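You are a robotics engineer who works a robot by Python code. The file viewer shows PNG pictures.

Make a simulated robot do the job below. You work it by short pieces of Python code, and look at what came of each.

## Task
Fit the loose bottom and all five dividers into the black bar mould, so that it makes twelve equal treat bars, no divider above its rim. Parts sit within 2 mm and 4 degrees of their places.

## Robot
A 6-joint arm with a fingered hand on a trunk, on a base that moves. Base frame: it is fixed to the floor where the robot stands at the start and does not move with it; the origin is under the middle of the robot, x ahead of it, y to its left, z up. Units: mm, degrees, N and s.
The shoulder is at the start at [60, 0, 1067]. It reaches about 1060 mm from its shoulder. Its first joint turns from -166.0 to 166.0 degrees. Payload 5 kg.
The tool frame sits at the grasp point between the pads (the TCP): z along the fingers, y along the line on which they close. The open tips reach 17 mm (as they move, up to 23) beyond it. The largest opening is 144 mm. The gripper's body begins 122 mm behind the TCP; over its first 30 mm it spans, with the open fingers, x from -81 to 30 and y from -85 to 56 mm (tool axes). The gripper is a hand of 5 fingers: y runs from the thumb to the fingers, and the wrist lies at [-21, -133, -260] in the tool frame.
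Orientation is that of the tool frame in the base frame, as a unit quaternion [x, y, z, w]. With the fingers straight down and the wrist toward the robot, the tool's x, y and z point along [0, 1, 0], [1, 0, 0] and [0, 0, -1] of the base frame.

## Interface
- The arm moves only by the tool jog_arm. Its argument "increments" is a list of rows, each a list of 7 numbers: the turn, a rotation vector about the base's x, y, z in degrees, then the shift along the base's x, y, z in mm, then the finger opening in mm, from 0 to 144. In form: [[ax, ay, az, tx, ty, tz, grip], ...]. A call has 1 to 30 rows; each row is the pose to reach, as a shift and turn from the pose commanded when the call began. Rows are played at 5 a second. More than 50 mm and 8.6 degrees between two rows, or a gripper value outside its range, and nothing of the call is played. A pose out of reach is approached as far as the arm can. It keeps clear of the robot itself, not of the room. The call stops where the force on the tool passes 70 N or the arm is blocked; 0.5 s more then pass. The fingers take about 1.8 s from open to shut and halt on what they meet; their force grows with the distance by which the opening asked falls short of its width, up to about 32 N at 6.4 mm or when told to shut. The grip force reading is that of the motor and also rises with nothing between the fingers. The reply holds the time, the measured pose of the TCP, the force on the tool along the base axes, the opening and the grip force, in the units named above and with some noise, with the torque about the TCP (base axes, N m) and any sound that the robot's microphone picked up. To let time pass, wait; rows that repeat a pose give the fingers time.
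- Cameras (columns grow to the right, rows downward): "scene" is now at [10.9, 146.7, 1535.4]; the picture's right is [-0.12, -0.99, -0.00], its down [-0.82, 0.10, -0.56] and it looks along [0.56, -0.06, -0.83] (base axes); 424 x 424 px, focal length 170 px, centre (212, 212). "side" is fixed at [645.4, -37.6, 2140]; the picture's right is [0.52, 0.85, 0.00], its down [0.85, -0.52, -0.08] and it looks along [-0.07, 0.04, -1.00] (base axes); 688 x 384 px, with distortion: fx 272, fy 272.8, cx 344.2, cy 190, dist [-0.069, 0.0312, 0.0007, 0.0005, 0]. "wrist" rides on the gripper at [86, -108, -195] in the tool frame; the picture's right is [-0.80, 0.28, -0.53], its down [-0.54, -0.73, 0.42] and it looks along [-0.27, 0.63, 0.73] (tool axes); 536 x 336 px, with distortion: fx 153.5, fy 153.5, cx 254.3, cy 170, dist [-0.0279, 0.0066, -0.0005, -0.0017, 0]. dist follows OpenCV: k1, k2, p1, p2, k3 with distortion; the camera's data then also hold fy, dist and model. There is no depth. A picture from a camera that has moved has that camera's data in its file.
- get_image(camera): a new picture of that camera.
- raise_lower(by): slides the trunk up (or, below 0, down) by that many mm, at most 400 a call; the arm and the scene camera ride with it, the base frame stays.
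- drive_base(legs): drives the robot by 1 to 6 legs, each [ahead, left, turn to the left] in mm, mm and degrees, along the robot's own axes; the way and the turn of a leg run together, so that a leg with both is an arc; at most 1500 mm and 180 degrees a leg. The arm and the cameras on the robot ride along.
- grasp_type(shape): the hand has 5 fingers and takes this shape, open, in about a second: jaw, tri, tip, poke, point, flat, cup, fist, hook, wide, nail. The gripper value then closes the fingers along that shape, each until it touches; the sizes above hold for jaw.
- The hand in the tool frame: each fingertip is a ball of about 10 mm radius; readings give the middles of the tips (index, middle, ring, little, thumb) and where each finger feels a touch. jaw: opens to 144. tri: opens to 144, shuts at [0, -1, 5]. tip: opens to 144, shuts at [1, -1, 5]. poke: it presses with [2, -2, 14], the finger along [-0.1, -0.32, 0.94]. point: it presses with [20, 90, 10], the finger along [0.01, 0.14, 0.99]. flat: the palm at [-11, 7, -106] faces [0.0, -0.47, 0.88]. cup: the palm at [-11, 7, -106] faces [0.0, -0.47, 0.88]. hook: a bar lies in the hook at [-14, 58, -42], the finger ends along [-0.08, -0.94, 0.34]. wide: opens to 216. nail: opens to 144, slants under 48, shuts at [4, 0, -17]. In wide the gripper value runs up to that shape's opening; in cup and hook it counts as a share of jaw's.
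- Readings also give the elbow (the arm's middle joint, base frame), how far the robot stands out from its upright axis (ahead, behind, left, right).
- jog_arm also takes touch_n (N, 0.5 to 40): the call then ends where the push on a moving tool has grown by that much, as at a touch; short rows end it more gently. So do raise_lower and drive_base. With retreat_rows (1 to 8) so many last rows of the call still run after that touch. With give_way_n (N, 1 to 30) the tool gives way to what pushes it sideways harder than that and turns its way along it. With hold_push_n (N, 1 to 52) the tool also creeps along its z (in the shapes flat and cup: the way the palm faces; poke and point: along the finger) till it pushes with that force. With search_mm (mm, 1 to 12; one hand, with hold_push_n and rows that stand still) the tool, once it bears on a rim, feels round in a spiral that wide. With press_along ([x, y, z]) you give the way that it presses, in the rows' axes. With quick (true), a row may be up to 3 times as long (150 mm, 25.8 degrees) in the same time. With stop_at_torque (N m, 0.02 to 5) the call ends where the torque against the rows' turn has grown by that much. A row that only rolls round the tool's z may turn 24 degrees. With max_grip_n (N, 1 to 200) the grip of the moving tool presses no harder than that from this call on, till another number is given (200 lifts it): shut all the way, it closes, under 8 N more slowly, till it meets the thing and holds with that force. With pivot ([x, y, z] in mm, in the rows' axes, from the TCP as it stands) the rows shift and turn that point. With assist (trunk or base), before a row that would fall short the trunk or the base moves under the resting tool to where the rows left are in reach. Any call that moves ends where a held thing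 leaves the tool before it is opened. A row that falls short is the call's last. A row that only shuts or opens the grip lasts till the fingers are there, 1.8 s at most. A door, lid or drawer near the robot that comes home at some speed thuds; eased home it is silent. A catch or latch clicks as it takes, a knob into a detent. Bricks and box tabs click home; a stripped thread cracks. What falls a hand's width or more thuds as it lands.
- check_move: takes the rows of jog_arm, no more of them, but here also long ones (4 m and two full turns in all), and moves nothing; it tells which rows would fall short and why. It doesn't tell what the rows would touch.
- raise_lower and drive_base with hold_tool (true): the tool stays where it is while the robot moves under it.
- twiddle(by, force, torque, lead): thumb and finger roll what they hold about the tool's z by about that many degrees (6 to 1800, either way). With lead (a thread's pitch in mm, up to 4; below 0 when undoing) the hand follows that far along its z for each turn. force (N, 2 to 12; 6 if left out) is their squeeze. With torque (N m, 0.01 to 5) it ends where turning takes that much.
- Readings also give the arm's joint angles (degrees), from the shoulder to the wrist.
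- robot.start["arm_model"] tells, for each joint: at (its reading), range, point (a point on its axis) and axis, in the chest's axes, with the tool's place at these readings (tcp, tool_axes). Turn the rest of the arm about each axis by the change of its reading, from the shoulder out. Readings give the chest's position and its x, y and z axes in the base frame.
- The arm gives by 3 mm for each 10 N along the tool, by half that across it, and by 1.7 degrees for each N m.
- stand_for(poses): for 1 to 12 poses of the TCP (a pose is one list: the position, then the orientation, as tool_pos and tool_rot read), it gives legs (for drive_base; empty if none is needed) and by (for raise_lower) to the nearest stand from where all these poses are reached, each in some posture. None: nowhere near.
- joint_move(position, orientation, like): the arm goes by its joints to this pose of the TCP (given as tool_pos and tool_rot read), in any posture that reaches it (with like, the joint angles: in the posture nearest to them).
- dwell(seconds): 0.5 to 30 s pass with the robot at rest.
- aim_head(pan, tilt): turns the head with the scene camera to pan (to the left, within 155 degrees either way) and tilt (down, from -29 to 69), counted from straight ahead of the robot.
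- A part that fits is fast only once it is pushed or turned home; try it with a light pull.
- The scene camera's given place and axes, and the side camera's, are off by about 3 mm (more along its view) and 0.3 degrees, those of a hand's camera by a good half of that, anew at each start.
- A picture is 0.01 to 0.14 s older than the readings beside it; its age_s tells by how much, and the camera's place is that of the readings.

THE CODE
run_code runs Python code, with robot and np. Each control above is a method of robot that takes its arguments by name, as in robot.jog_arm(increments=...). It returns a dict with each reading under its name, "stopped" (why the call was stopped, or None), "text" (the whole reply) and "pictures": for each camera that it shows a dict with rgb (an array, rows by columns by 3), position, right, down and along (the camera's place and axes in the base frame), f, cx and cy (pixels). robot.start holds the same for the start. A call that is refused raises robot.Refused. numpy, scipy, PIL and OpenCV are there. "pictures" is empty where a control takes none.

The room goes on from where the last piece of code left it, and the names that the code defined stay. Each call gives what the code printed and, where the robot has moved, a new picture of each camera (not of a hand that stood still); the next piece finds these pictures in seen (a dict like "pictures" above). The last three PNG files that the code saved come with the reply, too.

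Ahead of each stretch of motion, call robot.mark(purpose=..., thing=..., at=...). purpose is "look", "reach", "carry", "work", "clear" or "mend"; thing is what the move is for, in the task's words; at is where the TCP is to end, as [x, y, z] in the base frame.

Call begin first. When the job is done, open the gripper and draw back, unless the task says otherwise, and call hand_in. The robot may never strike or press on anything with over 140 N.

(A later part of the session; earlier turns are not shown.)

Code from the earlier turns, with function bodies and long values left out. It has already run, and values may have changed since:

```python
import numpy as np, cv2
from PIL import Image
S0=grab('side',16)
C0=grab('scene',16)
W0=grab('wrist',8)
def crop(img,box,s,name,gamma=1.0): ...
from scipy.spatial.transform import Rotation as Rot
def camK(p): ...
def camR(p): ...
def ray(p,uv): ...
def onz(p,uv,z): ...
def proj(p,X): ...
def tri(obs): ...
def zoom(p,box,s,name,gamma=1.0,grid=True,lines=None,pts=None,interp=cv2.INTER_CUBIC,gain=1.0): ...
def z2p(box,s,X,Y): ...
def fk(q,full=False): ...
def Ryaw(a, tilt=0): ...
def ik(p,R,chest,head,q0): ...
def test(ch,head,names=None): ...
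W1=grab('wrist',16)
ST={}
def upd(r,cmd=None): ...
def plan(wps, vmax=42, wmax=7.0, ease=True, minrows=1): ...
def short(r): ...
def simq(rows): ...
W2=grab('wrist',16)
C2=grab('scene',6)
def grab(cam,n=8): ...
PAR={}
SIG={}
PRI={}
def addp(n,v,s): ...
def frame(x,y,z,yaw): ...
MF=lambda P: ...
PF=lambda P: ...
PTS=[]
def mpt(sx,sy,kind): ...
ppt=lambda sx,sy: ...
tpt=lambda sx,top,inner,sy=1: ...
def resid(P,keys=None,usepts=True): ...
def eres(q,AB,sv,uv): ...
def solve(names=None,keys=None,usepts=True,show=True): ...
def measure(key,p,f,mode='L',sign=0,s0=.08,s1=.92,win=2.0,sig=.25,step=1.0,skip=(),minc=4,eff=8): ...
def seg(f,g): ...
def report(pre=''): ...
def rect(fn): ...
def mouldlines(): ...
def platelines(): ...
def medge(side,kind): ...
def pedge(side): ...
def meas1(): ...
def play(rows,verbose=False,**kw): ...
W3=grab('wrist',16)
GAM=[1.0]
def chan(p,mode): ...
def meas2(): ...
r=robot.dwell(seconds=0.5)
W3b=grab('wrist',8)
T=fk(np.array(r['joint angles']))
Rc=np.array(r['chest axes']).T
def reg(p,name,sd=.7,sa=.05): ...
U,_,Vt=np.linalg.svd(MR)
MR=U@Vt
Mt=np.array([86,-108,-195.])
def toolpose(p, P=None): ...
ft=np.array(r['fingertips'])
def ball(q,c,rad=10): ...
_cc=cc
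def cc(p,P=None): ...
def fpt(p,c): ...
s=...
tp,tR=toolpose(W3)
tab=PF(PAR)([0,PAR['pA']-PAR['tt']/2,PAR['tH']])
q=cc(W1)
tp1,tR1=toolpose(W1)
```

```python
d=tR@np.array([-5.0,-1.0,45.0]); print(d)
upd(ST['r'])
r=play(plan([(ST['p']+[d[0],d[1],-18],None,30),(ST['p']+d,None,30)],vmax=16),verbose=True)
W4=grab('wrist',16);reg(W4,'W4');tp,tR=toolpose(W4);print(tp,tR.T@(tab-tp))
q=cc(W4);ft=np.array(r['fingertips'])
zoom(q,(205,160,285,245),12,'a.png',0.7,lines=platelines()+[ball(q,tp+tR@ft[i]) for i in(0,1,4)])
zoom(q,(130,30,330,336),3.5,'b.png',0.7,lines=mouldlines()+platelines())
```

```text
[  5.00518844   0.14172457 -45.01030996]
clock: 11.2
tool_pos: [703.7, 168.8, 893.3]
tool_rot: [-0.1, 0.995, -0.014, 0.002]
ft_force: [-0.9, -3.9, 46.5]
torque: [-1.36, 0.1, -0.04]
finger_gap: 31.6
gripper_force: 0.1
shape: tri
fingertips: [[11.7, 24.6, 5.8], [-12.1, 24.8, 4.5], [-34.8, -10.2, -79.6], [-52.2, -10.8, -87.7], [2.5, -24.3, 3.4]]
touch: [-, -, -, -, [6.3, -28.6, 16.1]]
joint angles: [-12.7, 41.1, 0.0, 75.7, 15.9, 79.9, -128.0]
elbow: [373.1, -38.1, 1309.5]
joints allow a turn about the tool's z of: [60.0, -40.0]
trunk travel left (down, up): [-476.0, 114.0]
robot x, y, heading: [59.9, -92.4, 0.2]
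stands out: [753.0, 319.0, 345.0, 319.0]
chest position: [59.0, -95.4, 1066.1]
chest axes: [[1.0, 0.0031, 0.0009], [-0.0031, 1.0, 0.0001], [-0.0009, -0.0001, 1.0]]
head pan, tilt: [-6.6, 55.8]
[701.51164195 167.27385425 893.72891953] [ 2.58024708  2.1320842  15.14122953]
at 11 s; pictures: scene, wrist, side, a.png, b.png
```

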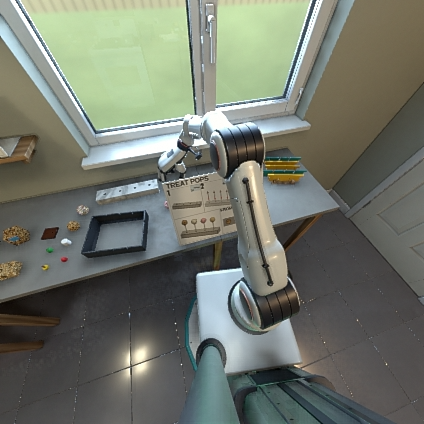

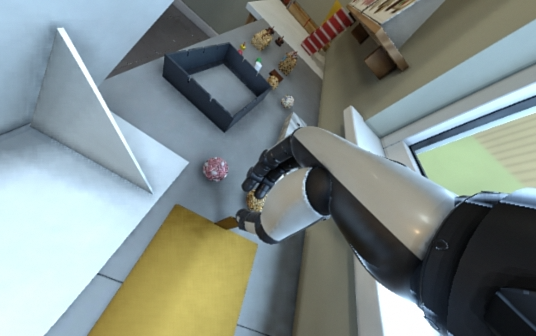

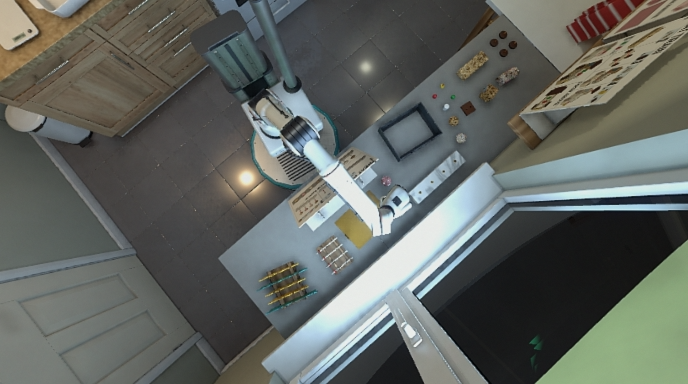

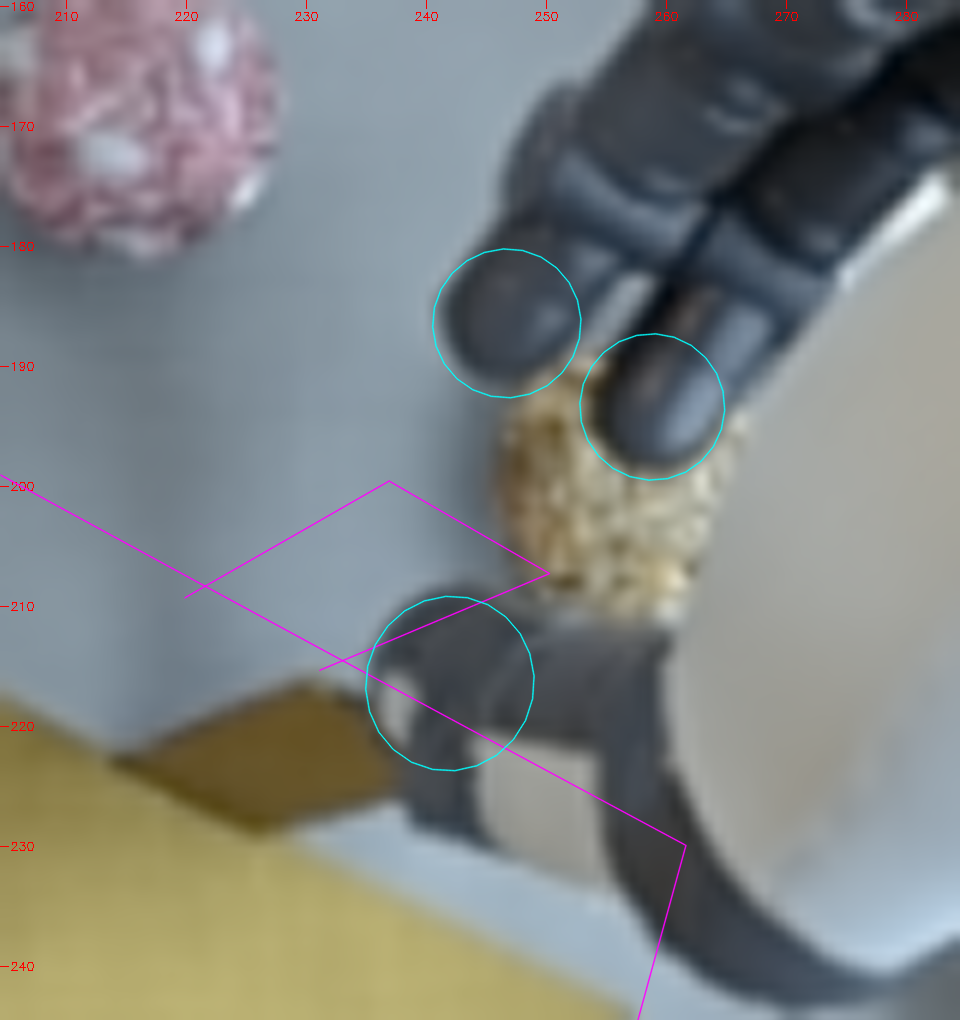

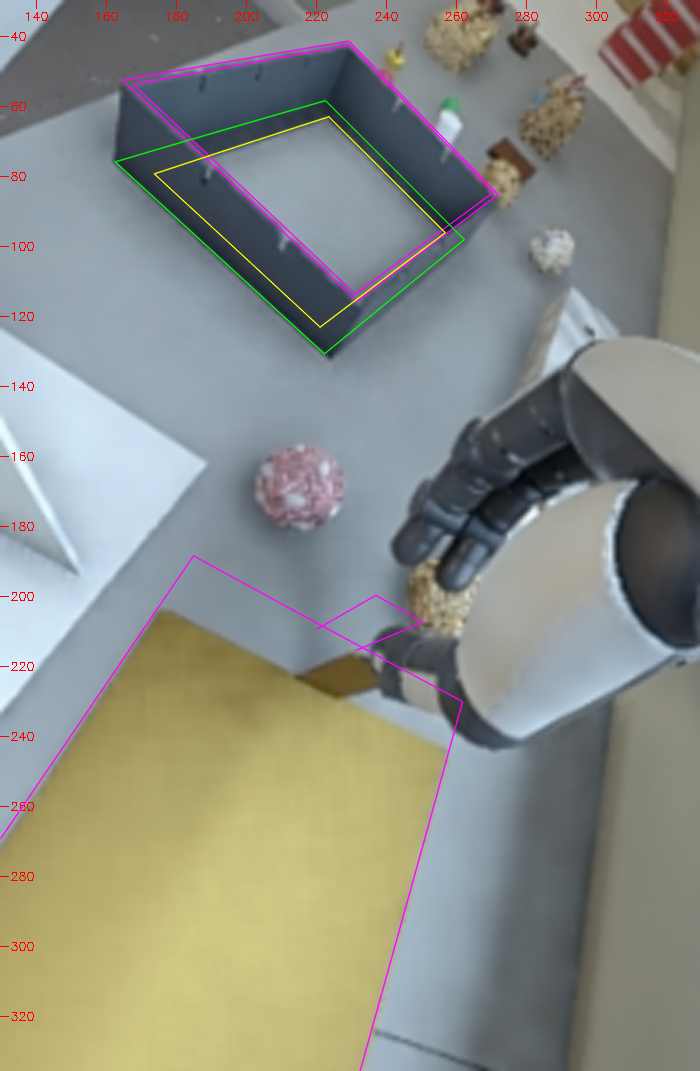

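```python
print(r['stopped']); print(plan([(ST['p']+[d[0],d[1],-18],None,30),(ST['p']+d,None,30)],vmax=16).round(1))
S4=grab('side',6);C4=grab('scene',6)
a=np.hstack([zoom(cc(p),(280,140,430,270),4,None,0.8,lines=platelines()) for p in (S0,S4)]);Image.fromarray(a).save('a.png')
a=np.hstack([zoom(cc(p),(130,90,290,250),4,None,0.8,lines=platelines()) for p in (C2,C4)]);Image.fromarray(a).save('b.png')
zoom(W4,(0,0,536,336),2,'c.png',0.9)
```

```text
None
[[  0.    0.    0.    2.2   0.1  -5.5  30. ]
 [  0.    0.    0.    5.    0.1 -17.   30. ]
 [  0.    0.    0.    5.    0.1 -28.9  30. ]
 [  0.    0.    0.    5.    0.1 -40.8  30. ]
 [  0.    0.    0.    5.    0.1 -45.   30. ]]
at 11 s; pictures: a.png, b.png, c.png
```

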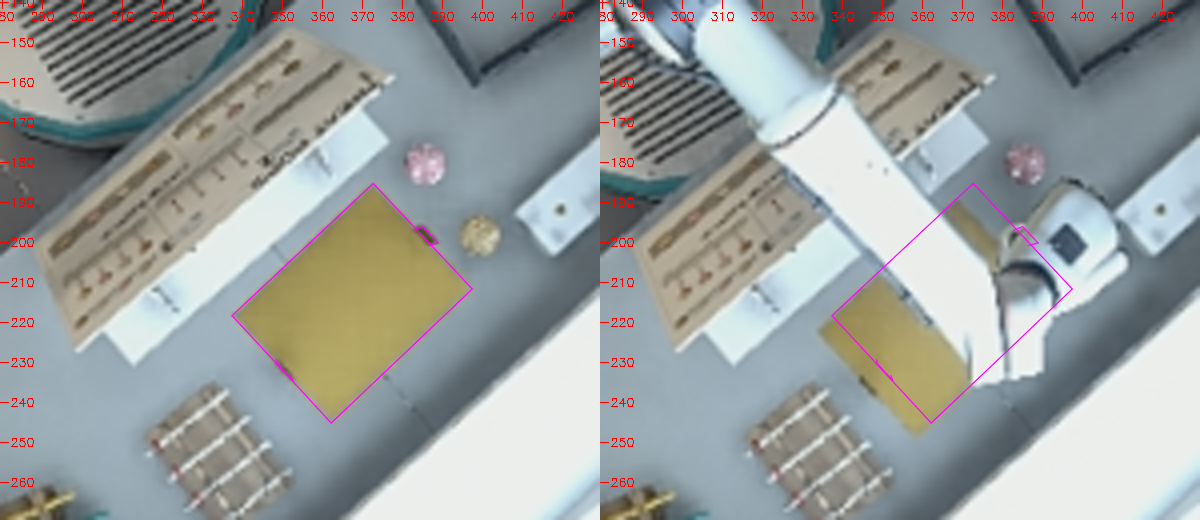

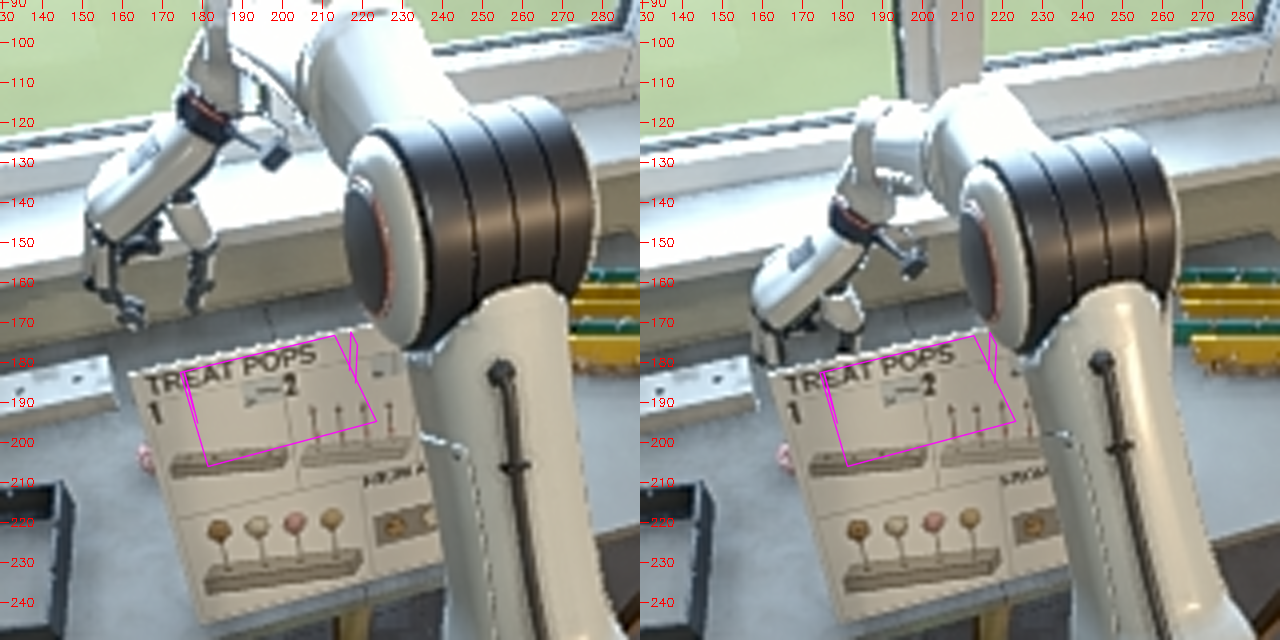

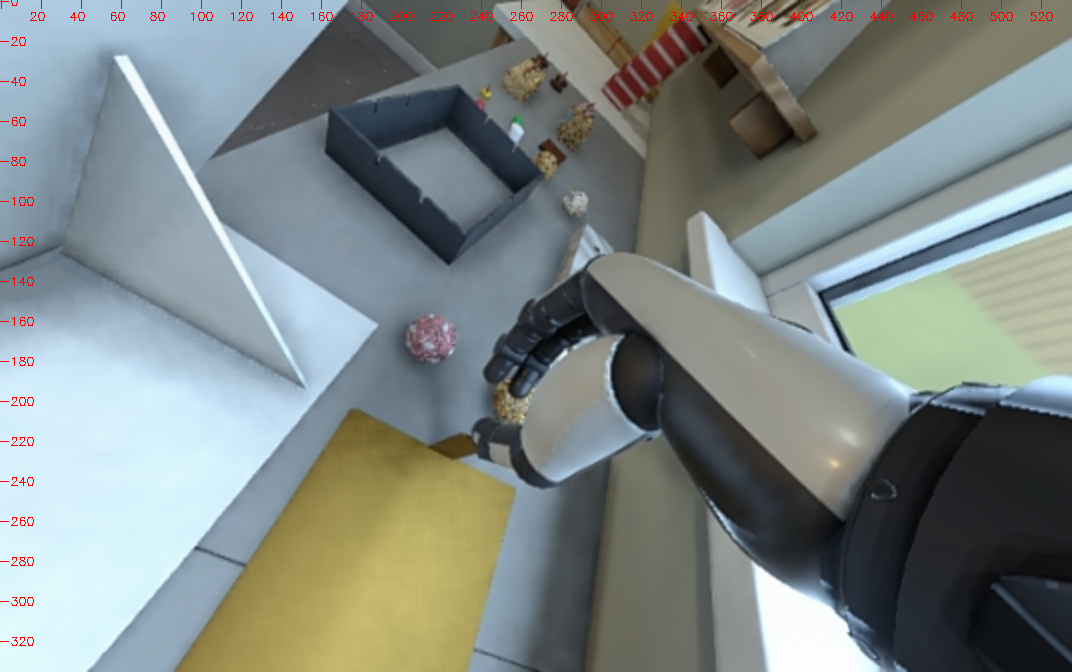

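```python
robot.mark(purpose="mend",thing="loose bottom",at=[704,146,905])
r=play([[0,0,0,0,0,18,30],[0,0,0,0,0,32,30],[0,0,0,2,-10,38,34],[0,0,0,4,-22,38,36]],verbose=True)
W5=grab('wrist',16);reg(W5,'W5');S5=grab('side',6)
q=cc(W5);zoom(q,(130,30,330,336),3.5,'b.png',0.7,lines=mouldlines()+platelines())
zoom(q,(170,160,285,260),9,'a.png',0.7)
```

```text
clock: 12.4
tool_pos: [702.3, 147.9, 908.2]
tool_rot: [-0.104, 0.995, 0.002, -0.001]
ft_force: [-0.4, 0.4, -0.3]
torque: [-0.03, -0.01, -0.01]
finger_gap: 35.5
gripper_force: 0.1
shape: tri
fingertips: [[11.8, 28.1, 6.0], [-11.9, 27.4, 5.4], [-34.8, -10.2, -79.6], [-52.2, -10.8, -87.7], [-0.2, -30.2, 3.9]]
joint angles: [-10.1, 39.2, 0.0, 77.1, 16.0, 83.3, -131.9]
elbow: [370.1, -50.6, 1317.1]
joints allow a turn about the tool's z of: [60.0, -40.0]
trunk travel left (down, up): [-476.0, 114.0]
robot x, y, heading: [59.9, -92.4, 0.2]
stands out: [757.0, 319.0, 325.0, 319.0]
chest position: [60.5, -92.4, 1065.7]
chest axes: [[1.0, 0.0032, -0.0015], [-0.0032, 1.0, -0.0007], [0.0015, 0.0007, 1.0]]
head pan, tilt: [-6.6, 55.8]
at 12 s; pictures: scene, wrist, side, b.png, a.png
```

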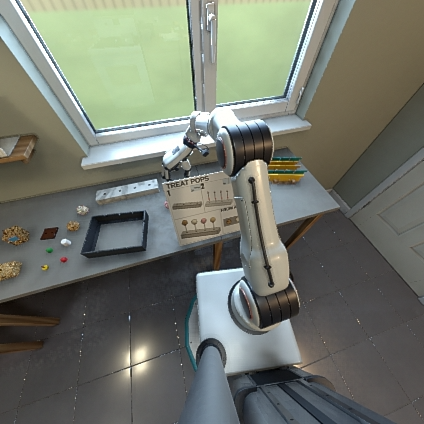

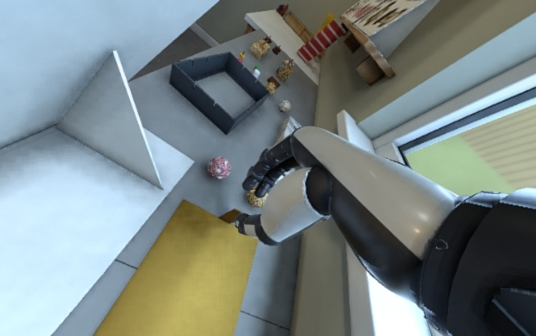

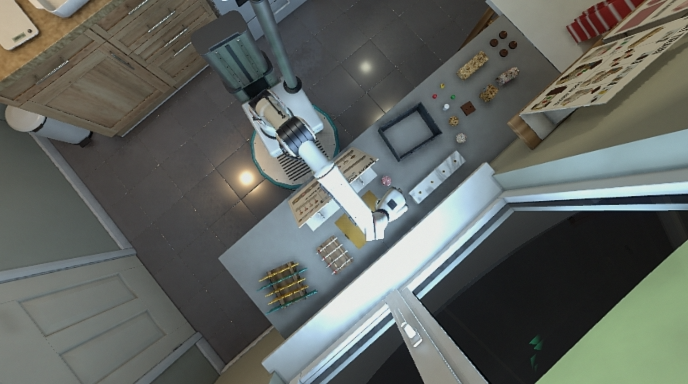

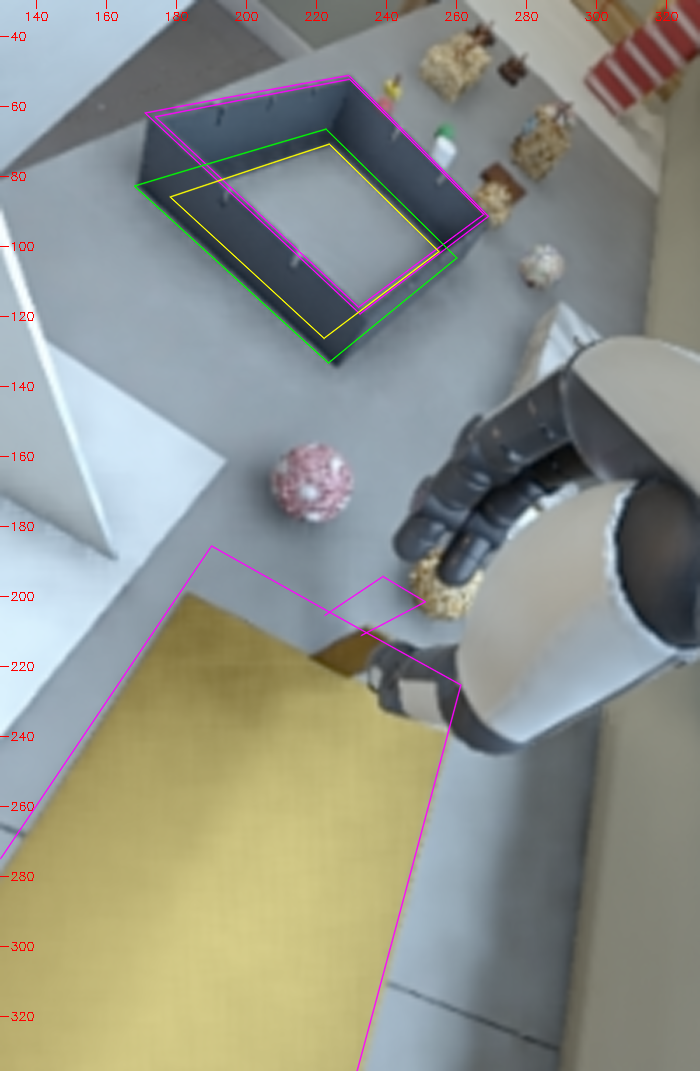

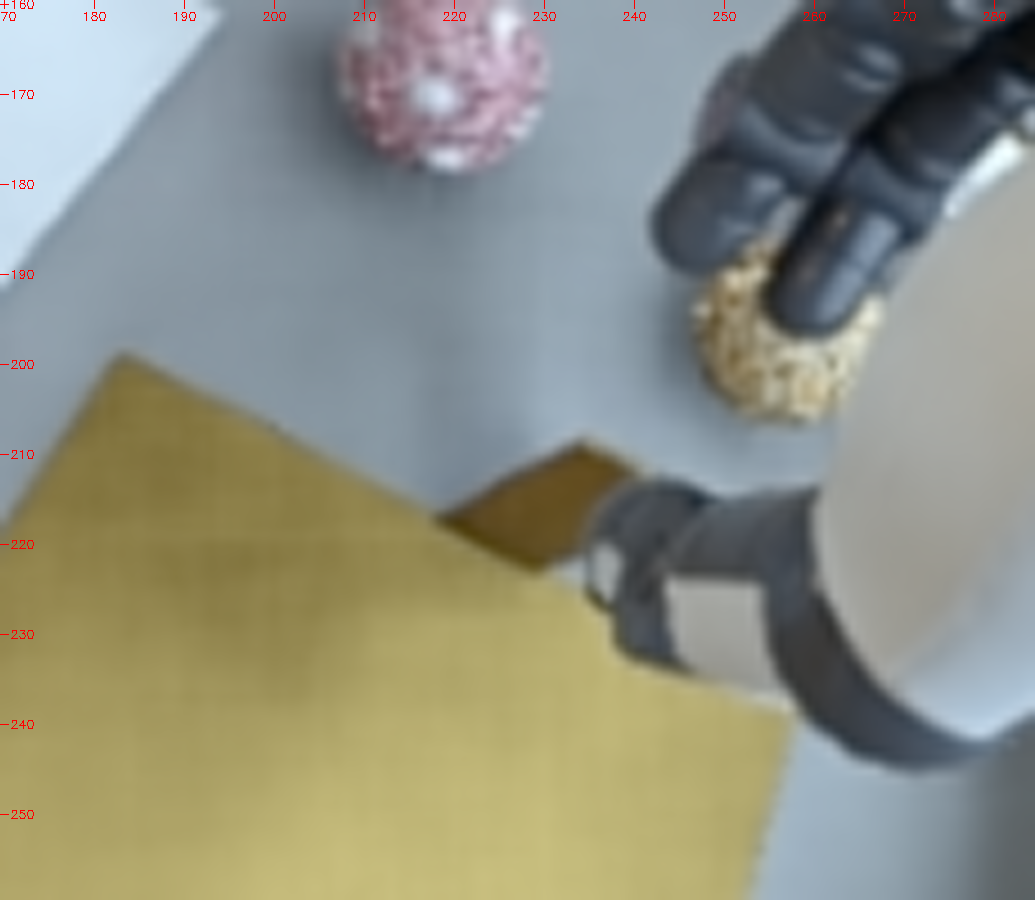

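```python
for n,v,s_ in [('qx',728,10),('qy',30,10),('qyaw',12,3)]: addp(n,v,s_)
def Q(f): return lambda P:f({**P,'px':P['qx'],'py':P['qy'],'pyaw':P['qyaw']})
for w in('W1','W2','W3','W4','W5'):
    for a in 'xy': SIG[w+'_d'+a]=1.1
b=(170,160)
PTS.append((W5,Q(ppt(-1,1)),z2p(b,9,121,349),.5));PTS.append((W5,Q(tpt(1,0,1)),z2p(b,9,537,574),.5));PTS.append((W5,Q(tpt(-1,1,0)),z2p(b,9,587,432),.5))
solve(['qx','qy','qyaw'])
def meas3():
    for nm,p in(('W4',W4),('W5',W5)):
        for sd,kd,s0,s1 in [('R','foot',.06,.94),('L','top',.06,.75),('L','hole',.08,.8),('N','top',.15,.95)]:
            measure(f'{nm}m{sd}{kd}',p,medge(sd,kd),win=1.8,s0=s0,s1=s1)
        measure(nm+'mvNR',p,seg(mpt(-1,-1,'foot'),mpt(-1,-1,'top')),s0=.15,s1=.85,eff=4)
    for sd in 'NFL': measure('W5p'+sd,W5,Q(pedge(sd)),'B',skip=[(.35,1)] if sd in 'LR' else (),s0=.05,s1=.93)
    measure('W5tN',W5,Q(seg(tpt(-1,0,0),tpt(-1,1,0))),'B',s0=.2,s1=.85,eff=3)
    measure('W5tT',W5,Q(seg(tpt(-1,1,1),tpt(1,1,1))),'R',s0=.1,s1=.35,eff=2,win=1)
    measure('S5pR',S5,Q(pedge('R')),'B',skip=[(.35,.65)],sig=.3)
    measure('S5pN',S5,Q(pedge('N')),'B',s0=.05,s1=.25,sig=.3)
for i in range(2): meas1();meas2();meas3();s=solve(show=(i==1))
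report('W5');report('S5');report('W4')
tp,tR=toolpose(W5); tab=Q(lambda P:PF(P)([0,P['pA']-P['tt']/2,P['tH']]))(PAR);print(tp,tab,tR.T@(tab-tp))
tp4,tR4=toolpose(W4);print('thumb touch',tp4+tR4@[6.3,-28.6,16.1])
def qlines():
    P0=dict(PAR);PAR.update(px=PAR['qx'],py=PAR['qy'],pyaw=PAR['qyaw']);L=platelines();PAR.update(P0);return L
zoom(cc(W5),(170,160,285,260),9,'a.png',0.7,lines=qlines())
zoom(cc(W4),(170,160,285,260),9,'b.png',0.7,lines=qlines())
```

```text
rms 0.39 qx=732.96±1.53 qy=27.98±0.97 qyaw=12.88±0.72
rms 0.39 side_t0=0.31±2.75 side_r0=-0.08±0.13 side_t1=1.22±2.84 side_r1=0.04±0.14 side_t2=-1.59±3.76 side_r2=0.25±0.22 scene_t0=-0.06±2.27 scene_r0=0.45±0.18 scene_t1=-1.78±2.77 scene_r1=-0.02±0.16 scene_t2=2.40±2.95 scene_r2=-0.26±0.18 wrist_t0=2.62±1.05 wrist_r0=0.15±0.11 wrist_t1=1.08±1.09 wrist_r1=0.30±0.14 wrist_t2=1.72±2.13 wrist_r2=-0.13±0.13 pp=-0.50±0.16 z0=800.53±2.69 mx=476.31±1.29 my=442.41±2.71 myaw=1.20±0.18 mB=92.13±0.39 mA=123.24±0.54 mt=4.22±1.46 mH=56.23±0.33 lw=12.54±1.48 lh=3.00±2.00 px=723.32±1.17 py=53.91±1.83 pyaw=12.02±0.18 pB=88.72±0.43 pA=118.94±0.58 pt=2.19±0.97 tw=12.89±0.23 tH=78.33±1.34 tt=3.08±0.36 W2_dx=-0.34±0.71 W2_ax=0.05±0.05 W2_dy=-0.31±0.68 W2_ay=0.02±0.05 W2_dz=-0.04±0.53 W2_az=0.01±0.04 W3_dx=0.35±0.69 W3_ax=-0.01±0.04 W3_dy=0.65±0.65 W3_ay=0.03±0.05 W3_dz=-0.18±0.48 W3_az=-0.01±0.04 bdx=2.47±1.85 bdy=-0.79±1.48 bda=0.10±0.19 W1_dx=0.00±1.10 W1_ax=-0.00±0.05 W1_dy=0.00±1.10 W1_ay=-0.00±0.05 W1_dz=-0.00±0.70 W1_az=0.00±0.05 fy=0.07±1.27 fz=-0.01±1.35 W4_dx=0.62±0.83 W4_ax=-0.05±0.06 W4_dy=0.38±0.74 W4_ay=-0.04±0.06 W4_dz=0.85±0.73 W4_az=-0.02±0.05 W5_dx=-1.37±0.79 W5_ax=0.01±0.04 W5_dy=-0.62±0.71 W5_ay=0.01±0.05 W5_dz=-0.47±0.51 W5_az=-0.00±0.04 qx=729.90±1.28 qy=26.88±1.81 qyaw=12.29±0.20
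W5mRfoot:n65 m+0.03 s0.05 | W5mLtop:n39 m-0.01 s0.13 | W5mLhole:n31 m+0.09 s0.08 | W5mNtop:n44 m+0.02 s0.48 | W5mvNR:n14 m+0.03 s0.05 | W5pN:n187 m+0.01 s0.14 | W5pF:n111 m+0.04 s0.18 | W5pL:n26 m-0.07 s0.17 | W5tN:n12 m-0.18 s0.10 | W5tT:n3 m+0.23 s0.19 | 
S5pR:n20 m+0.03 s0.12 | S5pN:n9 m+0.06 s0.09 | 
W4mRfoot:n71 m+0.03 s0.07 | W4mLtop:n42 m+0.00 s0.22 | W4mLhole:n33 m-0.05 s0.08 | W4mNtop:n48 m-0.01 s0.51 | W4mvNR:n16 m-0.03 s0.15 | 
[699.67481471 147.34553066 908.02805652] [704.90082316 141.59163356 878.85600703] [-3.91725033 -6.81493894 29.14856299]
thumb touch [701.77656357 138.16738612 879.44760266]
at 12 s; pictures: a.png, b.png
```

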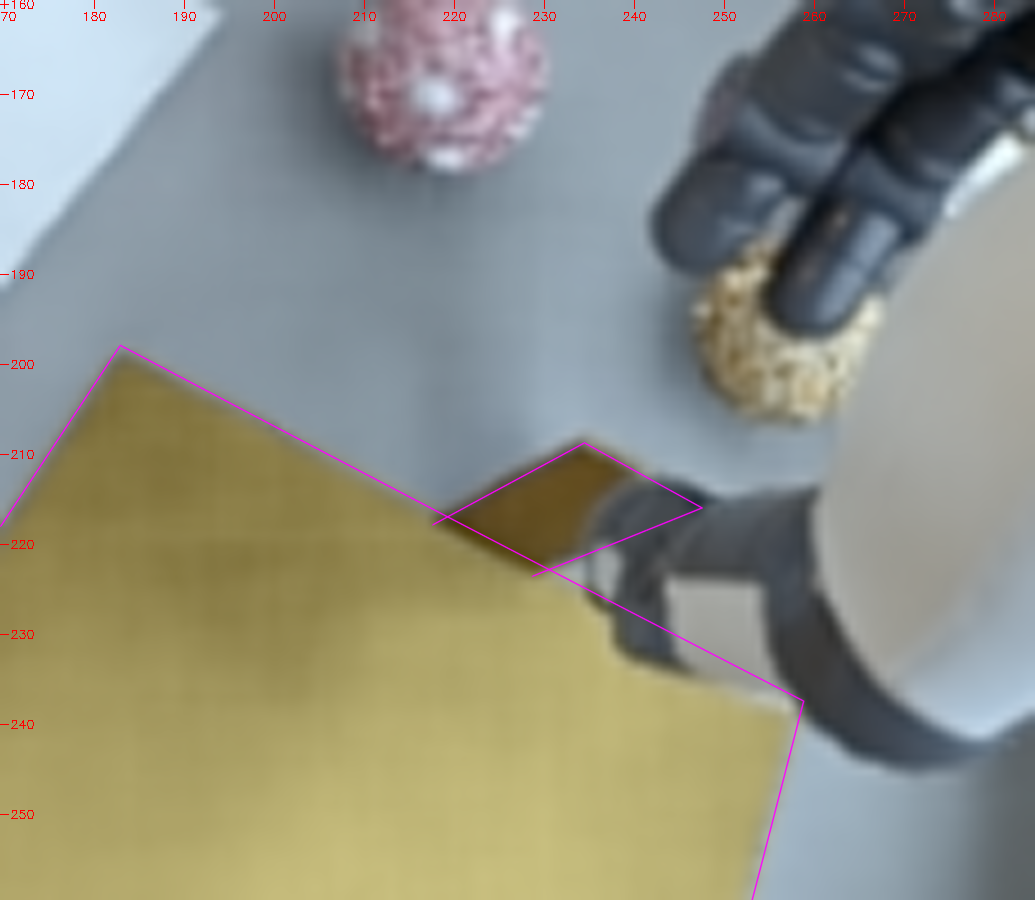

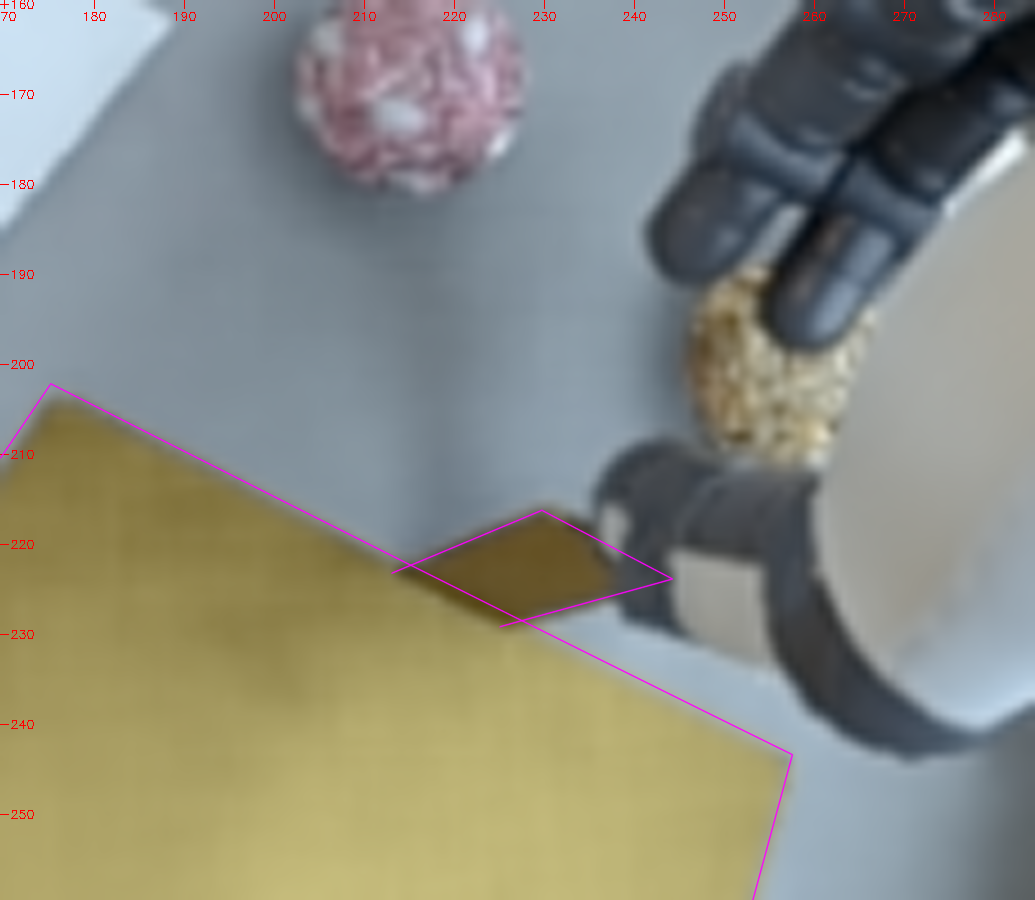

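```python
robot.mark(purpose="reach",thing="loose bottom",at=[705,142,872])
d=tR@np.array([-3.9,-6.0,36.0]); print(d)
r=play([[0,0,0.2,d[0],d[1],-8,36],[0,0,0.3,d[0],d[1],-18,36],[0,0,0.3,d[0],d[1],-28,36],[0,0,0.3,d[0],d[1],d[2],36]],verbose=True,touch_n=4)
W6=grab('wrist',16);reg(W6,'W6',1.1);tp,tR=toolpose(W6);print(tp,tR.T@(tab-tp))
q=cc(W6);ft=np.array(r['fingertips'])
zoom(q,(180,160,285,245),10,'a.png',0.7,lines=qlines()+[ball(q,tp+tR@ft[i]) for i in(0,1,4)])
```

```text
[  5.04279044  -4.93194184 -36.02021952]
clock: 14.3
tool_pos: [708.5, 142.1, 873.9]
tool_rot: [-0.108, 0.994, -0.001, 0.002]
ft_force: [-0.5, 0.6, 0.1]
torque: [0.04, -0.03, 0.01]
finger_gap: 35.5
gripper_force: 0.1
shape: tri
fingertips: [[11.8, 28.1, 6.0], [-11.9, 27.4, 5.4], [-34.8, -10.2, -79.6], [-52.2, -10.8, -87.7], [-0.2, -30.2, 3.9]]
joint angles: [-9.6, 42.4, 0.0, 76.9, 17.2, 80.7, -133.7]
elbow: [385.3, -49.7, 1300.6]
joints allow a turn about the tool's z of: [70.0, -40.0]
trunk travel left (down, up): [-476.0, 114.0]
robot x, y, heading: [59.9, -92.4, 0.2]
stands out: [763.0, 319.0, 320.0, 319.0]
chest position: [60.5, -92.2, 1065.7]
chest axes: [[1.0, 0.0031, -0.0016], [-0.0031, 1.0, -0.0009], [0.0016, 0.0009, 1.0]]
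head pan, tilt: [-6.6, 55.8]
[707.54445999 142.5356323  873.52097409] [ 2.76100954 -0.35221051 -5.34745733]
at 14 s; pictures: scene, wrist, side, a.png
```

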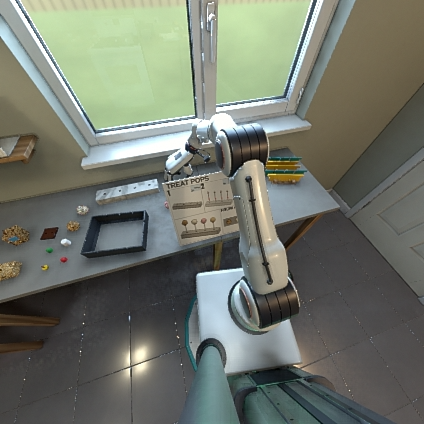

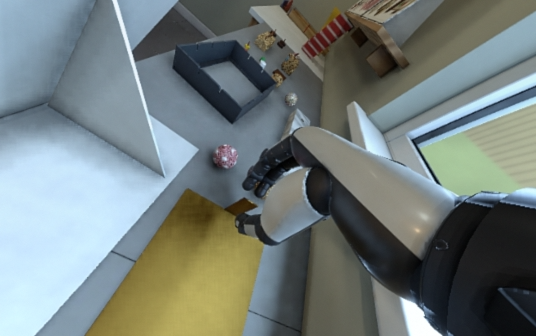

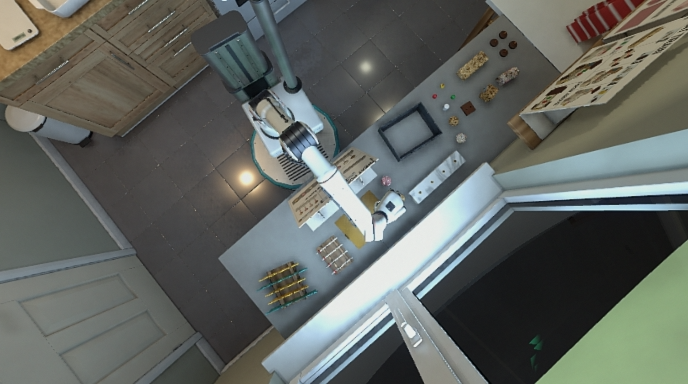

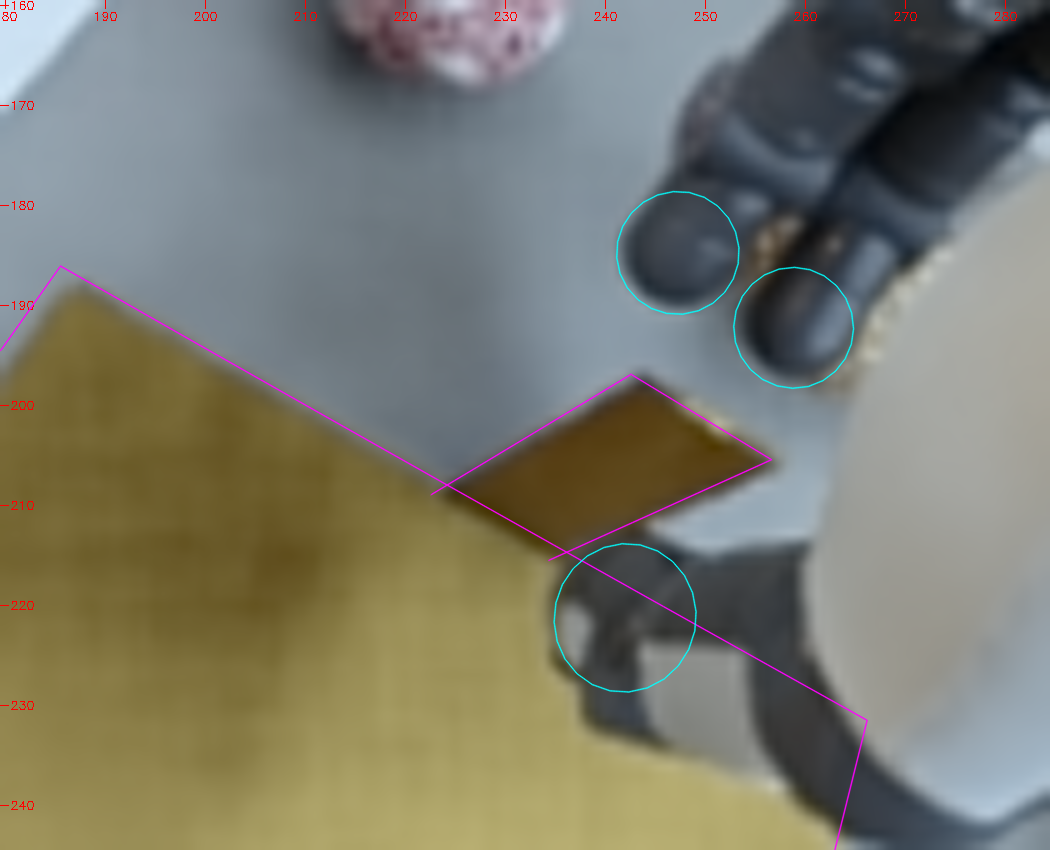

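```python
def meas4():
    for sd,kd,s0,s1 in [('R','foot',.06,.94),('L','top',.06,.7),('L','hole',.08,.8),('N','top',.15,.95)]:
        measure(f'W6m{sd}{kd}',W6,medge(sd,kd),win=1.8,s0=s0,s1=s1)
    measure('W6mvNR',W6,seg(mpt(-1,-1,'foot'),mpt(-1,-1,'top')),s0=.15,s1=.85,eff=4)
    for sd in 'NFL': measure('W6p'+sd,W6,Q(pedge(sd)),'B',skip=[(.35,1)] if sd in 'LR' else (),s0=.05,s1=.85)
    measure('W6tN',W6,Q(seg(tpt(-1,0,0),tpt(-1,1,0))),'B',s0=.2,s1=.92,eff=5)
    measure('W6tF',W6,Q(seg(tpt(1,0,1),tpt(1,1,1))),'B',s0=.62,s1=.92,eff=5)
    measure('W6tT',W6,Q(seg(tpt(-1,1,1),tpt(1,1,1))),'R',s0=.15,s1=.85,eff=4,win=1.2)
for i in range(2): meas4();s=solve(show=(i==1))
report('W6')
tp,tR=toolpose(W6); tab=Q(lambda P:PF(P)([0,P['pA']-P['tt']/2,P['tH']]))(PAR);print(tp,tab,tR.T@(tab-tp),np.degrees(np.arctan2(tR[1,1],tR[0,1]))-90)
```

```text
rms 0.39 side_t0=0.26±2.74 side_r0=-0.08±0.13 side_t1=1.51±2.91 side_r1=0.03±0.14 side_t2=-1.70±3.73 side_r2=0.28±0.22 scene_t0=-0.02±2.27 scene_r0=0.46±0.18 scene_t1=-1.95±2.80 scene_r1=-0.02±0.16 scene_t2=2.40±2.94 scene_r2=-0.27±0.18 wrist_t0=2.40±1.01 wrist_r0=0.16±0.11 wrist_t1=0.97±1.08 wrist_r1=0.27±0.13 wrist_t2=1.84±2.14 wrist_r2=-0.12±0.13 pp=-0.53±0.17 z0=800.22±2.62 mx=476.57±1.26 my=442.70±2.68 myaw=1.19±0.18 mB=92.19±0.38 mA=123.36±0.53 mt=4.22±1.46 mH=56.17±0.31 lw=12.62±1.48 lh=3.00±2.00 px=723.78±1.13 py=54.13±1.82 pyaw=12.04±0.18 pB=88.85±0.42 pA=119.00±0.57 pt=1.96±0.98 tw=12.92±0.19 tH=78.84±1.12 tt=3.28±0.35 W2_dx=-0.11±0.68 W2_ax=0.05±0.05 W2_dy=-0.35±0.64 W2_ay=0.03±0.05 W2_dz=-0.01±0.52 W2_az=0.02±0.04 W3_dx=0.67±0.66 W3_ax=-0.01±0.04 W3_dy=0.61±0.60 W3_ay=0.04±0.05 W3_dz=-0.23±0.46 W3_az=0.00±0.04 bdx=2.62±1.87 bdy=-0.83±1.49 bda=0.11±0.19 W1_dx=0.00±1.10 W1_ax=-0.00±0.05 W1_dy=0.00±1.10 W1_ay=-0.00±0.05 W1_dz=0.00±0.70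 W1_az=0.00±0.05 fy=0.11±1.26 fz=-0.02±1.34 W4_dx=0.73±0.82 W4_ax=-0.05±0.05 W4_dy=0.38±0.69 W4_ay=-0.04±0.06 W4_dz=0.75±0.69 W4_az=-0.02±0.05 W5_dx=-0.58±0.68 W5_ax=-0.02±0.04 W5_dy=-0.52±0.60 W5_ay=0.05±0.05 W5_dz=-0.45±0.48 W5_az=0.05±0.05 qx=730.88±1.19 qy=27.34±1.79 qyaw=12.37±0.18 W6_dx=-1.60±0.70 W6_ax=0.03±0.04 W6_dy=0.02±0.60 W6_ay=-0.05±0.05 W6_dz=0.10±0.54 W6_az=-0.08±0.05
W6mRfoot:n69 m-0.00 s0.09 | W6mLtop:n37 m-0.01 s0.14 | W6mLhole:n32 m+0.02 s0.06 | W6mNtop:n37 m-0.02 s0.62 | W6mvNR:n16 m+0.13 s0.15 | W6pN:n204 m-0.01 s0.17 | W6pF:n108 m+0.06 s0.22 | W6pL:n28 m+0.03 s0.10 | W6tN:n17 m+0.02 s0.11 | W6tF:n8 m-0.07 s0.09 | W6tT:n11 m+0.12 s0.36 | 
[706.11516263 142.50884536 873.64237504] [705.73242333 141.97327961 879.06275204] [ 0.46487418 -0.44256355 -5.42234602] 12.423613032605743
at 14 s; pictures: none, as the robot has not moved
```

```python
r=play([[0,0,0,0,0,-1.5,0],[0,0,0,0,0,-1.5,0],[0,0,0,0,0,-1.5,0],[0,0,0,0,0,-1.5,0]],verbose=True)
W7=grab('wrist',12);reg(W7,'W7',1.1);tp,tR=toolpose(W7)
q=cc(W7);ft=np.array(r['fingertips'])
zoom(q,(180,160,285,245),10,'a.png',0.7,lines=qlines()+[ball(q,tp+tR@ft[i]) for i in(0,1,4)])
```

```text
clock: 15.5
tool_pos: [707.8, 142.5, 871.1]
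tool_rot: [-0.108, 0.994, -0.001, 0.002]
ft_force: [-1.2, 0.0, -0.2]
mean force: [0.24, -0.15, -0.03]
torque: [-0.02, 0.03, -0.05]
finger_gap: 2.8
gripper_force: 0.1
shape: tri
fingertips: [[13.3, 9.4, 5.8], [-11.6, 12.1, 5.1], [-34.8, -10.2, -79.6], [-52.2, -10.8, -87.7], [1.4, -14.9, 4.4]]
joint angles: [-9.6, 42.5, 0.0, 77.0, 17.4, 80.5, -133.7]
elbow: [382.4, -49.3, 1302.3]
joints allow a turn about the tool's z of: [70.0, -40.0]
trunk travel left (down, up): [-476.0, 114.0]
robot x, y, heading: [59.9, -92.4, 0.2]
stands out: [763.0, 319.0, 319.0, 319.0]
chest position: [60.5, -92.2, 1065.7]
chest axes: [[1.0, 0.0031, -0.0015], [-0.0031, 1.0, -0.0009], [0.0015, 0.0009, 1.0]]
head pan, tilt: [-6.6, 55.8]
at 15 s; pictures: scene, wrist, side, a.png
```

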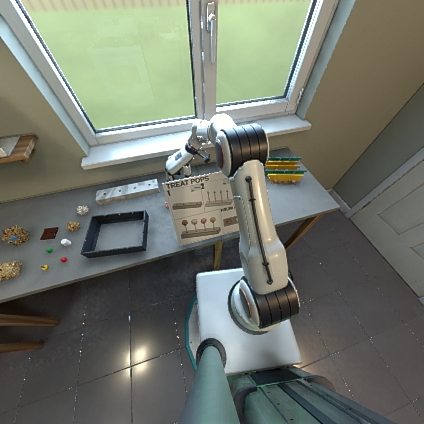

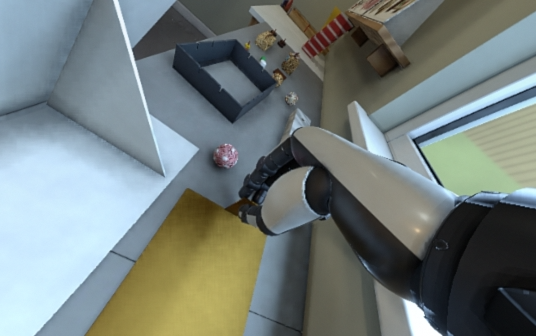

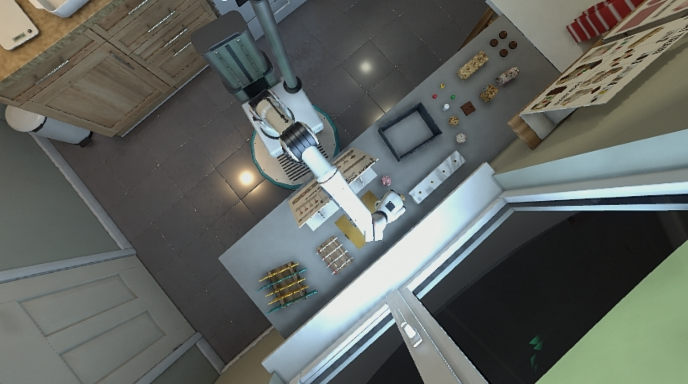

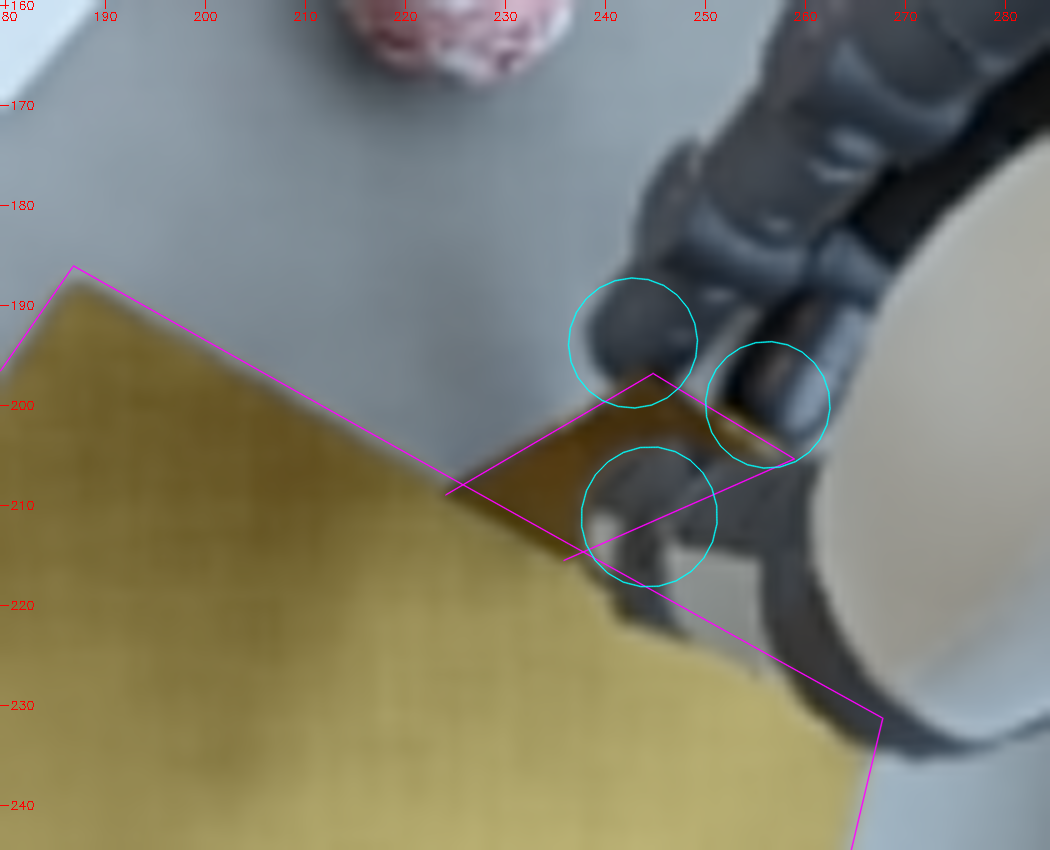

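```python
robot.mark(purpose="carry",thing="loose bottom",at=[474,560,875])
r=play([[0,0,0,0,0,0,0],[0,0,0,0,0,3,0],[0,0,0,0,0,10,0],[0,0,0,0,0,20,0],[0,0,0,0,0,32,0],[0,0,0,0,0,40,0]],verbose=True)
W8=grab('wrist',12);reg(W8,'W8',1.1);S8=grab('side',6)
zoom(cc(W8),(60,120,300,336),4,'a.png',0.7,lines=qlines())
zoom(cc(S8),(300,160,430,270),8,'b.png',0.8,lines=qlines())
```

```text
clock: 17.1
tool_pos: [709.8, 142.5, 911.2]
tool_rot: [-0.106, 0.994, 0.003, 0.001]
ft_force: [0.4, 0.1, -1.4]
torque: [0.16, 0.08, 0.01]
finger_gap: 0.2
gripper_force: 31.9
shape: tri
fingertips: [[9.8, 5.6, 5.9], [-10.9, 7.4, 4.3], [-36.1, -8.0, -91.6], [-52.1, -7.4, -99.2], [-1.1, -11.0, 2.8]]
touch: [[9.4, -0.6, 6.7], [-10.8, 0.3, 5.2], -, -, [0.0, -3.2, 2.9]]
joint angles: [-9.5, 40.1, 0.0, 75.2, 15.1, 84.9, -132.5]
elbow: [374.0, -49.3, 1310.6]
joints allow a turn about the tool's z of: [70.0, -40.0]
trunk travel left (down, up): [-476.0, 114.0]
robot x, y, heading: [59.9, -92.4, 0.2]
stands out: [764.0, 319.0, 319.0, 319.0]
chest position: [60.6, -92.2, 1065.7]
chest axes: [[1.0, 0.0031, -0.0016], [-0.0031, 1.0, -0.0009], [0.0016, 0.0009, 1.0]]
head pan, tilt: [-6.6, 55.8]
at 17 s; pictures: scene, wrist, side, a.png, b.png
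```

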